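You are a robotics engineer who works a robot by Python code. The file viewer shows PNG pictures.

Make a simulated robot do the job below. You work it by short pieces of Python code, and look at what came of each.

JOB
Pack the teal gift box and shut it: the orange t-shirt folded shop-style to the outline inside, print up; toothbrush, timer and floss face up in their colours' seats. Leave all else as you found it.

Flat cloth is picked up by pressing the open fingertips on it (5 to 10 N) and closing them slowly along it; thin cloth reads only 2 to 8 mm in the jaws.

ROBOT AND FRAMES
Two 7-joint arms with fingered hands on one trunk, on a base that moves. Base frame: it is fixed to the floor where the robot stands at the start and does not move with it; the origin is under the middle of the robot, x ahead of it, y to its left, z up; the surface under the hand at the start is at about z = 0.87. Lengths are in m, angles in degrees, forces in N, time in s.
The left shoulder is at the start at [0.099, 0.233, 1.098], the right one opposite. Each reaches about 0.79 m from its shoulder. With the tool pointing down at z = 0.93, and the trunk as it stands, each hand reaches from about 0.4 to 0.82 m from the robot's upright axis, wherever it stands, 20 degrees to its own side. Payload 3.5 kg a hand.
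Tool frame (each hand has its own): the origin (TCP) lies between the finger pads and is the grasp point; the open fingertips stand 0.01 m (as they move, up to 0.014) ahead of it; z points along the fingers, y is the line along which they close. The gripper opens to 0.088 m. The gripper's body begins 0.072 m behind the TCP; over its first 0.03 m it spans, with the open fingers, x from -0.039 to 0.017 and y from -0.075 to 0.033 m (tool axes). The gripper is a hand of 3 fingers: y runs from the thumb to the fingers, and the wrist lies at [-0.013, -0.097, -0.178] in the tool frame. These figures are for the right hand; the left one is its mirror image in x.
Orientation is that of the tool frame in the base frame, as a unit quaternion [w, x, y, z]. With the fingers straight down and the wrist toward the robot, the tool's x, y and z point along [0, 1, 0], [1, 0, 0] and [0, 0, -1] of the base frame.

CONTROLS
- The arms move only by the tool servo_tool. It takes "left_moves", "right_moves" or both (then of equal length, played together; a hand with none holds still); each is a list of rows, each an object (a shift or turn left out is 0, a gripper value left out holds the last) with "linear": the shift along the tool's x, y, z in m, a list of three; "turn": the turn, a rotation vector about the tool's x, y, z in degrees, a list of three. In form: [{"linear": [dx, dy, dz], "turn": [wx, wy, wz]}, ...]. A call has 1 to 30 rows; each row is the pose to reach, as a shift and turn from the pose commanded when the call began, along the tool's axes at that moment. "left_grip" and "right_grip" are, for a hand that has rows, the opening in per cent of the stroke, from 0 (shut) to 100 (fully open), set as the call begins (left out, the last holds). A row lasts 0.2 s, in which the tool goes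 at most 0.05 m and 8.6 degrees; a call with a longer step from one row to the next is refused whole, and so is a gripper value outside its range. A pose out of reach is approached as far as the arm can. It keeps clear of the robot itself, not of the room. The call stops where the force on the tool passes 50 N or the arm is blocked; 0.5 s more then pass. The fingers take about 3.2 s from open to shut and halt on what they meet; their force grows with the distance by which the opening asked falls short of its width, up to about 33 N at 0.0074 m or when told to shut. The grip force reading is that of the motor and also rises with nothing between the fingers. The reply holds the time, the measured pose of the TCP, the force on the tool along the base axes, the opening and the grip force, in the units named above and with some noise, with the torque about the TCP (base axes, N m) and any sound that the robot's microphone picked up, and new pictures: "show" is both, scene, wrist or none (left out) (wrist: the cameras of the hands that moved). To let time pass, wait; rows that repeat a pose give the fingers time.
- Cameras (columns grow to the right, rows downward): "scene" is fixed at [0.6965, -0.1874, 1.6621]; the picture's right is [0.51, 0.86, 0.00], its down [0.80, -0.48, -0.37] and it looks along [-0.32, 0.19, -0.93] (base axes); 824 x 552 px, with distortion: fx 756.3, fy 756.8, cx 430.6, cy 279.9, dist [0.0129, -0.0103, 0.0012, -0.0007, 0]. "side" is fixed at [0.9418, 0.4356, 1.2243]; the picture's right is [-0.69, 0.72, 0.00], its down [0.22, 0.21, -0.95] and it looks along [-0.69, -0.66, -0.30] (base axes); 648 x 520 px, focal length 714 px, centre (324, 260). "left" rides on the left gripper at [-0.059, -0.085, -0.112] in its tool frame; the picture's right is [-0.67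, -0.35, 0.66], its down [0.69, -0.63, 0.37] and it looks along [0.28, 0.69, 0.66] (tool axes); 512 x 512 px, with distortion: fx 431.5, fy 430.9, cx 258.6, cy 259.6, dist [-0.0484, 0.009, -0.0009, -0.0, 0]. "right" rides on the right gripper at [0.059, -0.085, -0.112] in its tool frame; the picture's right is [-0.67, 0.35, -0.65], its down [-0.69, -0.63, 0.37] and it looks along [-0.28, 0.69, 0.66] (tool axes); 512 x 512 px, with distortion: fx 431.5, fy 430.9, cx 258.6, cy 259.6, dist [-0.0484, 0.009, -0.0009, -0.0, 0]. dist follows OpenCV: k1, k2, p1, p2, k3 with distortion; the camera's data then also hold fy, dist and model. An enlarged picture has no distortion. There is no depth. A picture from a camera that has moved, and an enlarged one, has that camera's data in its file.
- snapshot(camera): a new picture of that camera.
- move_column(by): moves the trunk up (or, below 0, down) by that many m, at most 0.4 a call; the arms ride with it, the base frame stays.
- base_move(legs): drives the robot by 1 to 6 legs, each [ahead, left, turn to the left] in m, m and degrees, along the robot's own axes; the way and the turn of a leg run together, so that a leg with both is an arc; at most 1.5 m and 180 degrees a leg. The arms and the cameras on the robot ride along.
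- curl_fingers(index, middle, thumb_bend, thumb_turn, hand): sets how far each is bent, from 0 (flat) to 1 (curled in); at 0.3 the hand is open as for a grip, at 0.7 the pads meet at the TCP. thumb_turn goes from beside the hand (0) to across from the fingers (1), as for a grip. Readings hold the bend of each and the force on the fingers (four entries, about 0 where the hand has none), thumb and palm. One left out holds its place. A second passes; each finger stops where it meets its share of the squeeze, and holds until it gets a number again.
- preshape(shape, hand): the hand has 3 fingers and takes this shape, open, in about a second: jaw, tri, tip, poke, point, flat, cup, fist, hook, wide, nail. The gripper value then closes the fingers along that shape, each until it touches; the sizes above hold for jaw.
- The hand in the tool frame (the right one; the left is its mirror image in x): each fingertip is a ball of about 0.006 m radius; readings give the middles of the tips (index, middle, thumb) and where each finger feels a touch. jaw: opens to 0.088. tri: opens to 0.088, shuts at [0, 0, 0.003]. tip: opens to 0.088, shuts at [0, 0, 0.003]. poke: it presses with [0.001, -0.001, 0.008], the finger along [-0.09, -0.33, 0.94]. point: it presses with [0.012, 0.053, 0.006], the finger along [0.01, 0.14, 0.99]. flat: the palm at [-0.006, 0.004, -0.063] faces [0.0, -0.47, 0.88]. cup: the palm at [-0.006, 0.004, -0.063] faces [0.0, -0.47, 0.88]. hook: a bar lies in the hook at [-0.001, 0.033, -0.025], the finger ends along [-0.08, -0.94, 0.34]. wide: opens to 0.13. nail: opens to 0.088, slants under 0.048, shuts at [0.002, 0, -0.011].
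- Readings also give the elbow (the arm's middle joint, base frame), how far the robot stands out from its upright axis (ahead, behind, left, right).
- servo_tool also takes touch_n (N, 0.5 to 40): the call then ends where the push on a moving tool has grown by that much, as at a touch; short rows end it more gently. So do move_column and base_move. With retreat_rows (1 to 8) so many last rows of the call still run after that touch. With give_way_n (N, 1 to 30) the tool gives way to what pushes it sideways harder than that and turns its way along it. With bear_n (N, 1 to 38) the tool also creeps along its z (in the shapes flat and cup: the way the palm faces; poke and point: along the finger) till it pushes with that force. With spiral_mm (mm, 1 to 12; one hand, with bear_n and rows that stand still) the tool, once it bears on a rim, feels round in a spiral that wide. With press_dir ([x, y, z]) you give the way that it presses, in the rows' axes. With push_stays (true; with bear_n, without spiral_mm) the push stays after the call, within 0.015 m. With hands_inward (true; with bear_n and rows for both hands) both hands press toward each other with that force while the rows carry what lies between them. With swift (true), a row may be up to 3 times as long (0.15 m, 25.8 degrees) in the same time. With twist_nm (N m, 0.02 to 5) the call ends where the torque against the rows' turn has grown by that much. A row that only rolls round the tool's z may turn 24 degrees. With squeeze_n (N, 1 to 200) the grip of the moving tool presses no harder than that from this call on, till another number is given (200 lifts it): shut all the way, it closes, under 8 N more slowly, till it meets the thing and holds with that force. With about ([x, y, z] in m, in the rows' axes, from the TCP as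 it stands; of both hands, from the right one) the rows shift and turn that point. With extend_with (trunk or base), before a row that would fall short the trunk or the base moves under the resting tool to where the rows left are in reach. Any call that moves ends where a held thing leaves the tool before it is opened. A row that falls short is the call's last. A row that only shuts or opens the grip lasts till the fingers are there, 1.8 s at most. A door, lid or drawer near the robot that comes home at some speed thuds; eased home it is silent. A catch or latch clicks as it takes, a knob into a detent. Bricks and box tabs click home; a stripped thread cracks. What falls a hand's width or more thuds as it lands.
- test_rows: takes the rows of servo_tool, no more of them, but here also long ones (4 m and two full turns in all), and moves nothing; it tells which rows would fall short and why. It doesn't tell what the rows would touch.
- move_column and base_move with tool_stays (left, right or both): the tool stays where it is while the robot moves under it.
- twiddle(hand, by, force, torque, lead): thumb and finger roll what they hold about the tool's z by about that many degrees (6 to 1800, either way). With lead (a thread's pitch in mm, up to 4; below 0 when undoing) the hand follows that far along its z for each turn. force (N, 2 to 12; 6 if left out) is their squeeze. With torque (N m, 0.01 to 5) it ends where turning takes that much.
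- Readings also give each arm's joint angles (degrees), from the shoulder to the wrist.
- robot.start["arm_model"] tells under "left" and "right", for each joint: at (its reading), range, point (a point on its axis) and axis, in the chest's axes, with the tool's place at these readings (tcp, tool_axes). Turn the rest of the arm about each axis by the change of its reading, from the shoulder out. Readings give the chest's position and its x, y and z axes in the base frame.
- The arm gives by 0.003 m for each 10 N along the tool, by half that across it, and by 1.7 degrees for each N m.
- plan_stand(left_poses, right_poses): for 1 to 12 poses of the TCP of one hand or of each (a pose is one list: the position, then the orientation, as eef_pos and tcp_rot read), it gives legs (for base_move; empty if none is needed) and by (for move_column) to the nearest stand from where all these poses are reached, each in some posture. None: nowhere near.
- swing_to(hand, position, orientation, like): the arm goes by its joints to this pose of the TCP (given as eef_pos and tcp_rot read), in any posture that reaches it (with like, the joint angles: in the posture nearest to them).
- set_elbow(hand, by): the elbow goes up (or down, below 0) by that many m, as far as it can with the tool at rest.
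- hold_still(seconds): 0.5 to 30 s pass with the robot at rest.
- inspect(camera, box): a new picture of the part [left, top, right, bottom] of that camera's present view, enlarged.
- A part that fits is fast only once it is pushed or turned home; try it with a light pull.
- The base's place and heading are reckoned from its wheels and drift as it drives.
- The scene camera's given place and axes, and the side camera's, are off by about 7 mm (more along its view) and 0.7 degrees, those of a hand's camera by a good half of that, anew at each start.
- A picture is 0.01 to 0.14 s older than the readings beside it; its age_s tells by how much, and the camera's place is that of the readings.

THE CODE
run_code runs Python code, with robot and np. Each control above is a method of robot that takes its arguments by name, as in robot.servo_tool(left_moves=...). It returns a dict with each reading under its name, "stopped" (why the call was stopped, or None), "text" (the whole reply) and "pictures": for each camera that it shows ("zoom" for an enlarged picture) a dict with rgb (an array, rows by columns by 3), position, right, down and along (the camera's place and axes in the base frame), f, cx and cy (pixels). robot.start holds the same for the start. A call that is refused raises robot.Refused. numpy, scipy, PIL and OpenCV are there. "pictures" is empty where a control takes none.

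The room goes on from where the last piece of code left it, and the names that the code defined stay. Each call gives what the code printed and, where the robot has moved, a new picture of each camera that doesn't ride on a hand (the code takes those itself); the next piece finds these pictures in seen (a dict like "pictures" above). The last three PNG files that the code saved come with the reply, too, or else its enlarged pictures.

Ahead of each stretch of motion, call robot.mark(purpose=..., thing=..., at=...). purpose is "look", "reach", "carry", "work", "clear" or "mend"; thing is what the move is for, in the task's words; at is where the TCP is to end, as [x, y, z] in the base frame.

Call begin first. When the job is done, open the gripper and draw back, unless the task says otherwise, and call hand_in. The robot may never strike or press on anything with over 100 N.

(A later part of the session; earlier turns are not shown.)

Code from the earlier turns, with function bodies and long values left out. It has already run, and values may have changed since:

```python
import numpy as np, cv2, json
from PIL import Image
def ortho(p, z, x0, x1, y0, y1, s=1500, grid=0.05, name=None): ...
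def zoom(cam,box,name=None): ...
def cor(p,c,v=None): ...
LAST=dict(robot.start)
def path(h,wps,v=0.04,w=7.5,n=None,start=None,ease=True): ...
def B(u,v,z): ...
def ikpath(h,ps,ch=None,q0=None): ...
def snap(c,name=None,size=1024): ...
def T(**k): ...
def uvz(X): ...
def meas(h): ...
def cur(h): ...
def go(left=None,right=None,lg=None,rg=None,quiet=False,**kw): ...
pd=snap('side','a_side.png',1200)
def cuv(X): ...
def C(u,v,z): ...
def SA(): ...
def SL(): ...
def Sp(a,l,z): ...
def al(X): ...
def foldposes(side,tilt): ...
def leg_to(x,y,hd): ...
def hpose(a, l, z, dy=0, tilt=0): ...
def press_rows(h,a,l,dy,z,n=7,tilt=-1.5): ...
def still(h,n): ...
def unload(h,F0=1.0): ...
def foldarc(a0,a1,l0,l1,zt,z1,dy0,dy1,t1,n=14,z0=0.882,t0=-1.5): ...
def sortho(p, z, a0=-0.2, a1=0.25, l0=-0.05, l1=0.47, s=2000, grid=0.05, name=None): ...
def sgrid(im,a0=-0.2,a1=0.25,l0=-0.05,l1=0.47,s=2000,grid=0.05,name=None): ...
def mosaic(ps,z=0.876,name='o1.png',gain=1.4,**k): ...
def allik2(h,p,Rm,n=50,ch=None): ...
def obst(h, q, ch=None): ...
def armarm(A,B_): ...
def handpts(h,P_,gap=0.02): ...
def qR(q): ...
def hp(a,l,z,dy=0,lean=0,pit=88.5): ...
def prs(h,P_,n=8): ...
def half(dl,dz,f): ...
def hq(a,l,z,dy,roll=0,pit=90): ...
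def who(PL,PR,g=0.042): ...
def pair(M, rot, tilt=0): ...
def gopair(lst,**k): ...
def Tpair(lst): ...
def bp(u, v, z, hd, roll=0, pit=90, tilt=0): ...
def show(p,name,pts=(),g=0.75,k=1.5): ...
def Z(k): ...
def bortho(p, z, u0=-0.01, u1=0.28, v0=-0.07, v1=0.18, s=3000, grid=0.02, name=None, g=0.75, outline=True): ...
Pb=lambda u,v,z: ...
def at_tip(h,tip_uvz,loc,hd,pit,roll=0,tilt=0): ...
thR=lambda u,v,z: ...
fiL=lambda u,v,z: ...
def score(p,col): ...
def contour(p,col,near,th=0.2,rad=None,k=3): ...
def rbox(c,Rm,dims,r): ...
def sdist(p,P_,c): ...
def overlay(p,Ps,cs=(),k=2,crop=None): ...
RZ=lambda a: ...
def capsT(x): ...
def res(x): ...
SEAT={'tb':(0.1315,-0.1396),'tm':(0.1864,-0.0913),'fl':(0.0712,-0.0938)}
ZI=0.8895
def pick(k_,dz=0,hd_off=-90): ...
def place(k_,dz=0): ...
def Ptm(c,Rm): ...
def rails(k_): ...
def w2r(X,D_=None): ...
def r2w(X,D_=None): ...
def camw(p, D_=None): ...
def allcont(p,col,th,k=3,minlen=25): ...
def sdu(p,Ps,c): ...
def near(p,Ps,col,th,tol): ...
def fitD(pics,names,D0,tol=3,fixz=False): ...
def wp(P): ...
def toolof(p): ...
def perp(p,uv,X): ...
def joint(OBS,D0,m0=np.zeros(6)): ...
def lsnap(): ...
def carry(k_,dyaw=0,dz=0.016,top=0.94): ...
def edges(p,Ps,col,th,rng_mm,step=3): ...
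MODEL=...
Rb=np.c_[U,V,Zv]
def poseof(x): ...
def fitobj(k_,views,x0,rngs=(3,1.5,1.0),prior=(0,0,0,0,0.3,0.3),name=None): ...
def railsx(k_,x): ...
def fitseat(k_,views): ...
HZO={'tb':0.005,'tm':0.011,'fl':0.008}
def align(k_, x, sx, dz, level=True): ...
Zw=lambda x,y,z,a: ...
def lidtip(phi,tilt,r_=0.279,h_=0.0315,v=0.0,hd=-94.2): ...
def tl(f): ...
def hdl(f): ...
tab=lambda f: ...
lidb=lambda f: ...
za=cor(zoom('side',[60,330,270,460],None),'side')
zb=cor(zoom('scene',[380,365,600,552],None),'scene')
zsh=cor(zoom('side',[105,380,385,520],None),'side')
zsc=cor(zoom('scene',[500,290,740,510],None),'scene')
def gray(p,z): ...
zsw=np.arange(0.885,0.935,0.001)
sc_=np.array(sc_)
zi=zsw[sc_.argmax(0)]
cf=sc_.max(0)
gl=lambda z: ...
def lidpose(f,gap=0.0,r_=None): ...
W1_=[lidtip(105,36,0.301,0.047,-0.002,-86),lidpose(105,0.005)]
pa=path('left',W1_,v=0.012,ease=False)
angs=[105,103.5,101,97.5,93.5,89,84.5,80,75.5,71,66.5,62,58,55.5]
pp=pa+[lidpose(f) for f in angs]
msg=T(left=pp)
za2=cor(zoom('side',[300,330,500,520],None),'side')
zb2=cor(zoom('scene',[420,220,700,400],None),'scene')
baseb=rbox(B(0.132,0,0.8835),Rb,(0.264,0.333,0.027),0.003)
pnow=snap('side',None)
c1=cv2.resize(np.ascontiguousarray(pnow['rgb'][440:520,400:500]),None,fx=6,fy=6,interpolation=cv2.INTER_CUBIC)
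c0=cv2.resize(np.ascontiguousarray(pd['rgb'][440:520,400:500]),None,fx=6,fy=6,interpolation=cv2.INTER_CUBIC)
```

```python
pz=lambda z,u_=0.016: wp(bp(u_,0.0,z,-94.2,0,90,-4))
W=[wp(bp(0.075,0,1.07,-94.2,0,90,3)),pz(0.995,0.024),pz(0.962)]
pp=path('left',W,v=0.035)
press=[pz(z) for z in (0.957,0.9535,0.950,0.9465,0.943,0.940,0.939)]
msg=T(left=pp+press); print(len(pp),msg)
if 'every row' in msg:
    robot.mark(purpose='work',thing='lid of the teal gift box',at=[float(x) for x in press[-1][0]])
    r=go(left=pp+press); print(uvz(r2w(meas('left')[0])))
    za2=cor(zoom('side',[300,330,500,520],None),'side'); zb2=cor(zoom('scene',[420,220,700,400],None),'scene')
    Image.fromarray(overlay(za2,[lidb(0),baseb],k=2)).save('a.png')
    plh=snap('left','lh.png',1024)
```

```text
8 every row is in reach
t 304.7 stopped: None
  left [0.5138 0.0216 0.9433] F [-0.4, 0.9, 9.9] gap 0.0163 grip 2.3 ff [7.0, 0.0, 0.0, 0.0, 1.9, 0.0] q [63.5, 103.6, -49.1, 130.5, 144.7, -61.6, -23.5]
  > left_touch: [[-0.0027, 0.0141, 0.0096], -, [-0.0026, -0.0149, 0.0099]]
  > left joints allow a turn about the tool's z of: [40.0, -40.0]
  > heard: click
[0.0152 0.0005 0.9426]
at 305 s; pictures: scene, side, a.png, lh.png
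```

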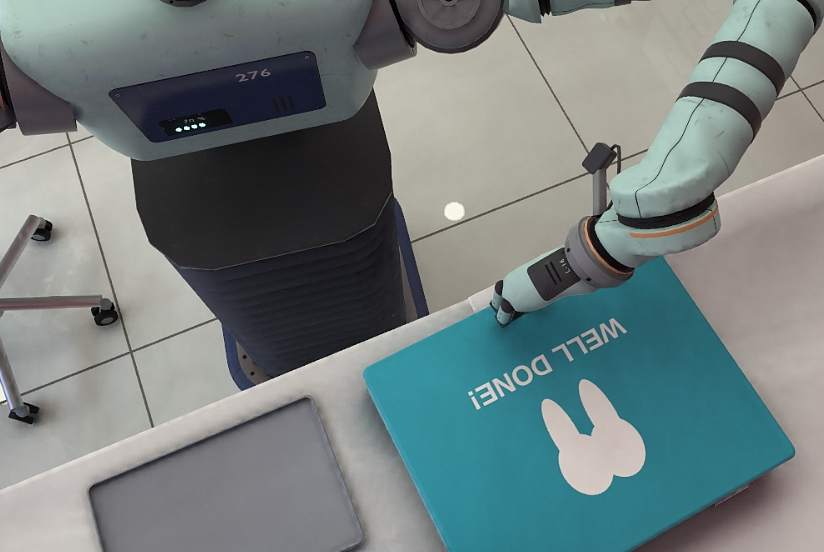

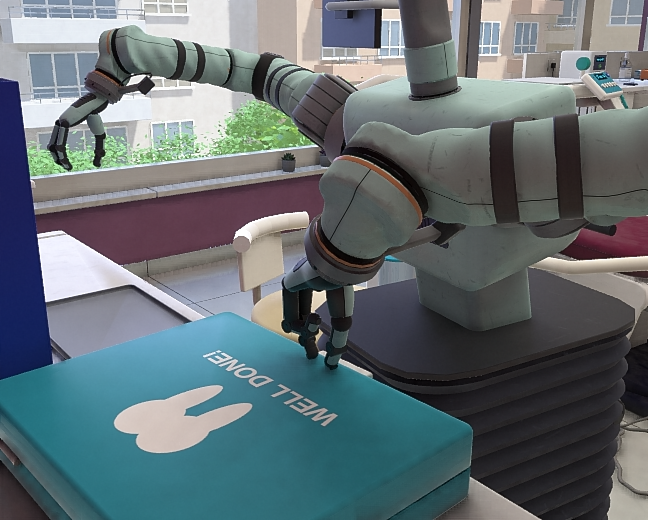

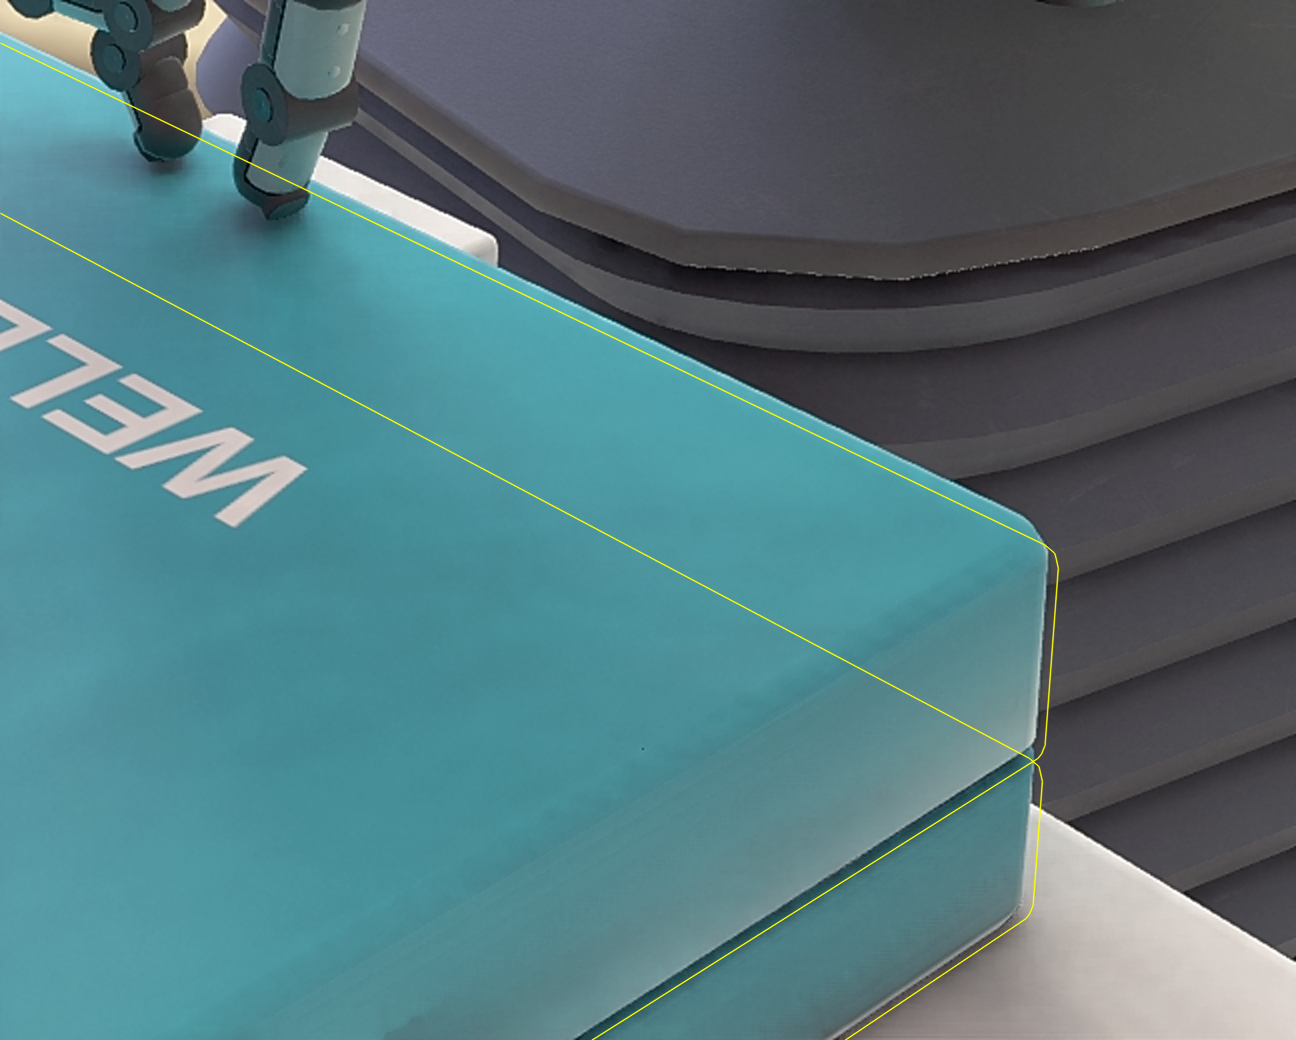

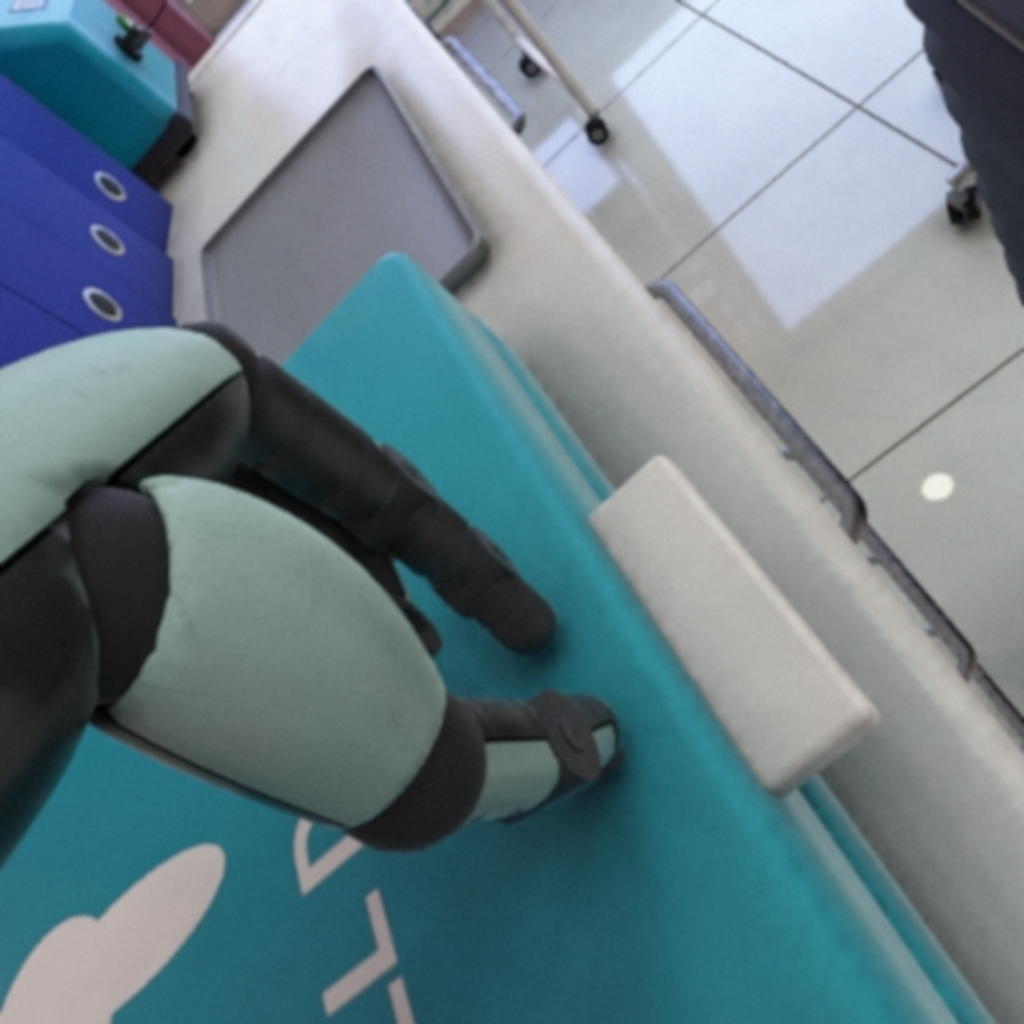

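```python
s0=cor(robot.start['pictures']['scene'],'scene'); s1_=snap('scene',None)
a=ortho(s0,0.932,0.44,0.84,-0.22,0.24,s=1500,grid=0.05); b=ortho(s1_,0.932,0.44,0.84,-0.22,0.24,s=1500,grid=0.05)
Image.fromarray(np.hstack([a,b])).save('a.png')
def tooth(p):
    im=ortho(p,0.932,0.44,0.84,-0.22,0.24,s=1500,grid=0); m=((im[...,0]>150)&(im[...,1]>140)).astype(np.uint8)
    n,lab,st_,ce=cv2.connectedComponentsWithStats(m); out=[]
    for i in range(1,n):
        if 5000<st_[i,4]<16000: out.append((round(0.84-ce[i][1]/1500,4),round(0.24-ce[i][0]/1500,4),st_[i,4]))
    return out
print(tooth(s0),tooth(s1_))
Image.fromarray(np.vstack([s0['rgb'],s1_['rgb']])).save('b.png')
```

```text
[(np.float64(0.6835), np.float64(-0.0118), np.int32(13337))] [(np.float64(0.6592), np.float64(0.0058), np.int32(13248))]
at 305 s; pictures: a.png, b.png
```

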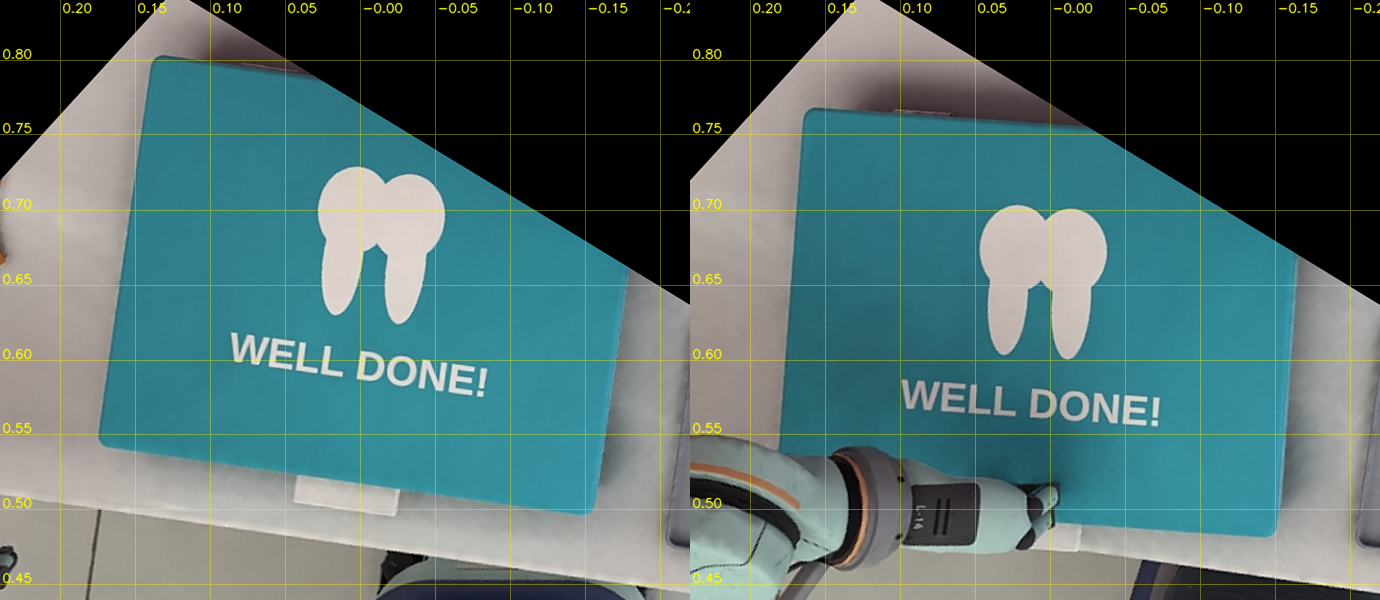

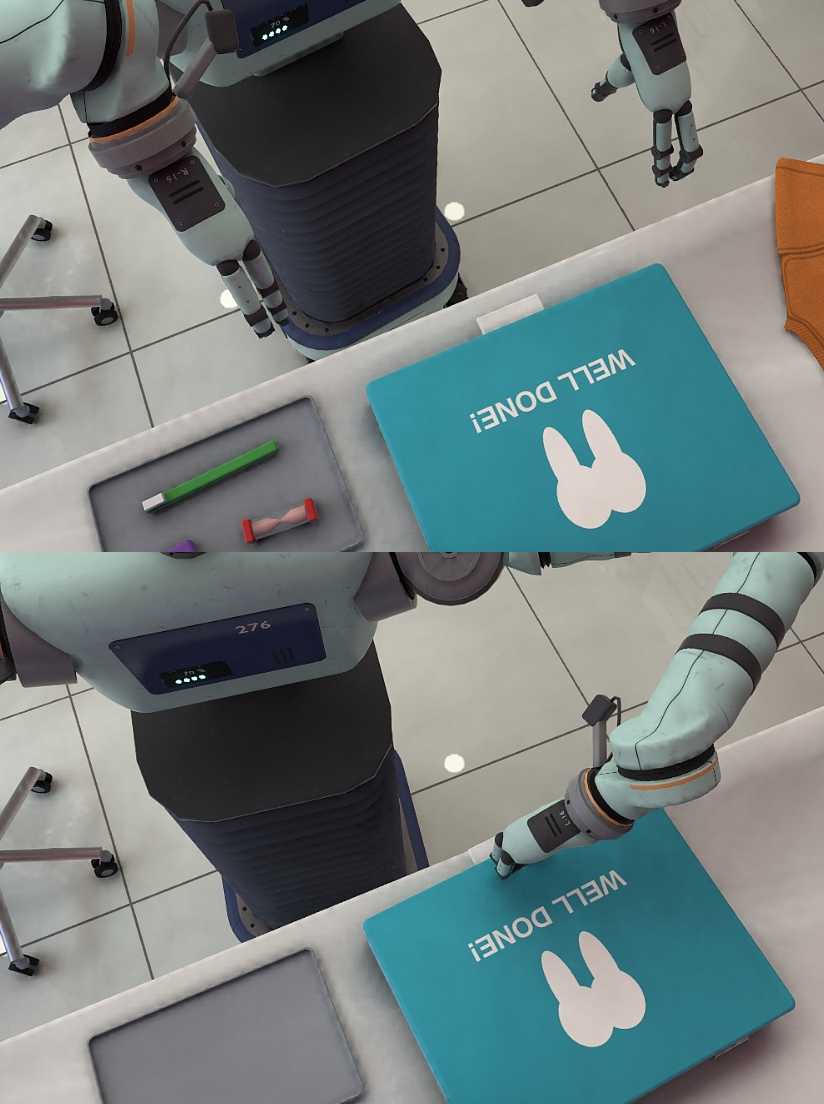

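```python
unload('left'); p,Rm=cur('left')
W=[(p+[0,0,0.03],Rm),wp(bp(0.01,0.035,1.025,-88,0,90,0)),wp(bp(-0.005,0.12,1.075,-75,0,90,3))]
p1=path('left',[W[0]],n=2,ease=False); pp=path('left',W[1:],n=8,start=W[0]); msg=T(left=p1+pp); print(msg,np.round(ikpath('left',p1+pp)[-1][0]))
if 'every row' in msg:
    robot.mark(purpose='clear',thing='teal gift box',at=[float(x) for x in W[-1][0]])
    r=go(left=p1,quiet=True); r=go(left=pp,lg=100)
    za2=cor(zoom('side',[300,330,500,520],'a.png'),'side')
    plh=snap('left','lh.png',1024)
    print(LAST['left_finger_gap'],LAST['right_finger_gap'])
```

```text
every row is in reach [109. 133. -75. 128. 162. -84. -15.]
t 308.2 stopped: None
  left [0.5021 0.1422 1.0744] F [-0.2, 0.4, 0.1] gap 0.0803 grip 0.0 ff [0.0, 0.1, 0.0, 0.1, 0.0, 0.1] q [101.9, 135.0, -70.5, 128.2, 164.0, -81.1, -18.3]
  > left joints allow a turn about the tool's z of: [0.0, -50.0]
0.0803 0.0359
at 308 s; pictures: scene, side, a.png, lh.png
```

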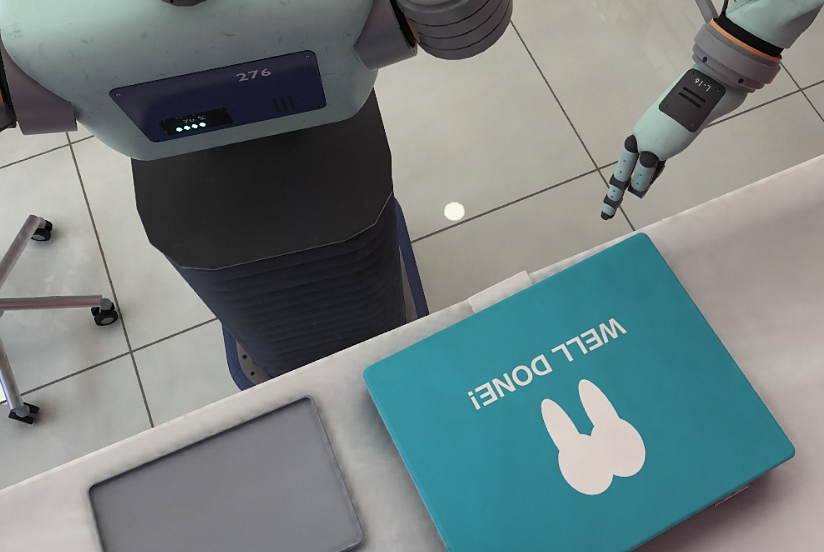

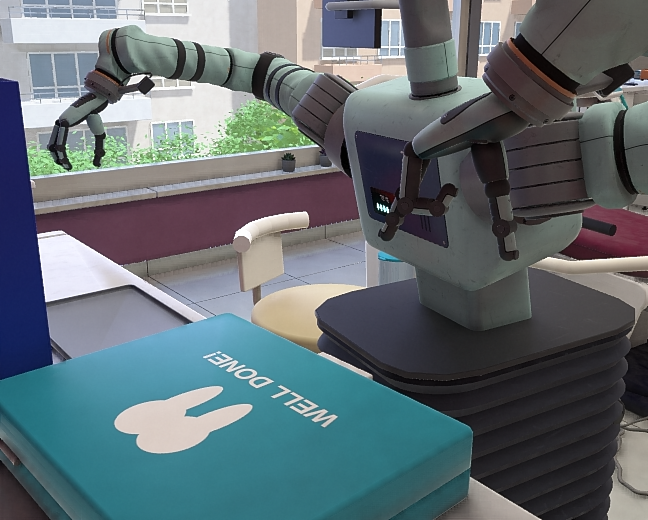

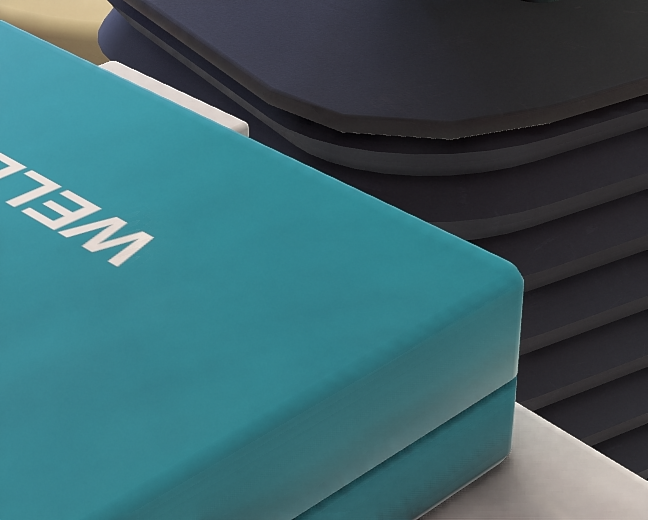

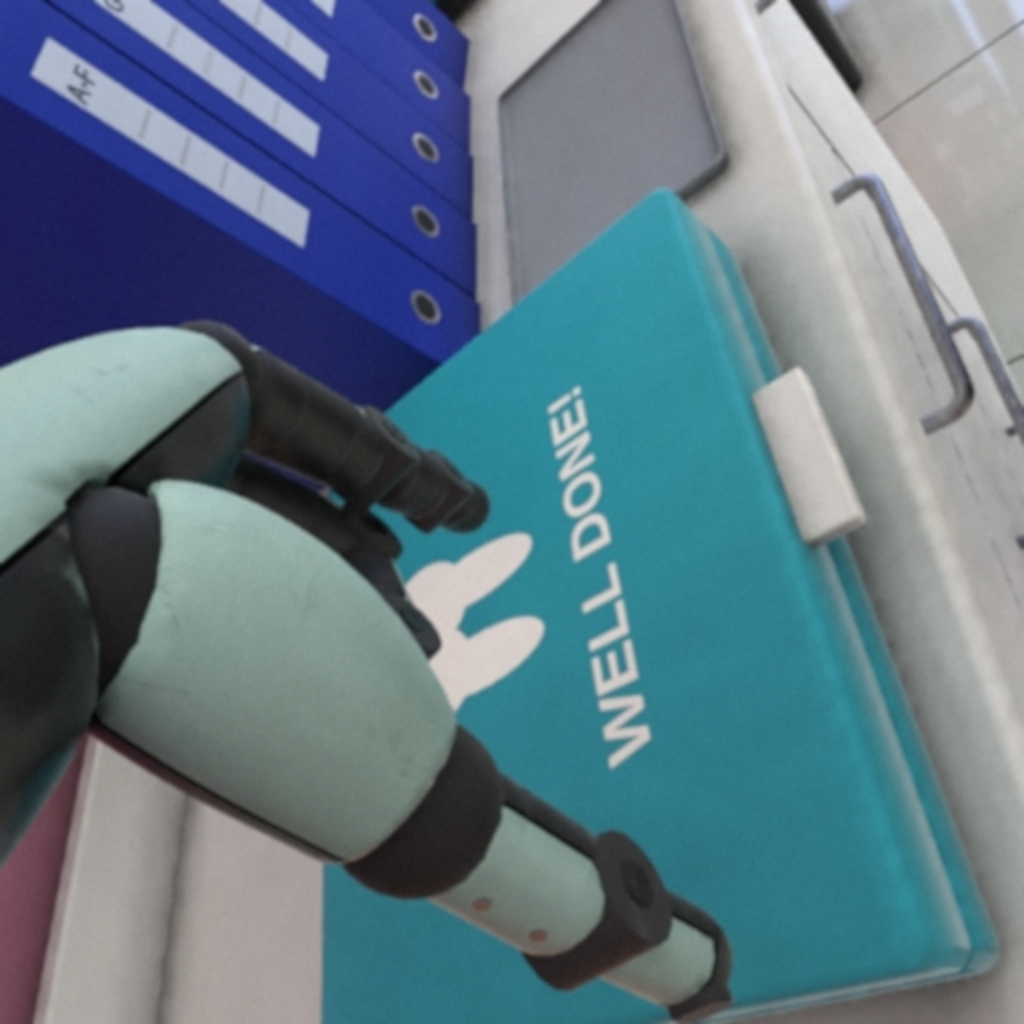

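Request:
hand_in()

```text
Handed in.
```

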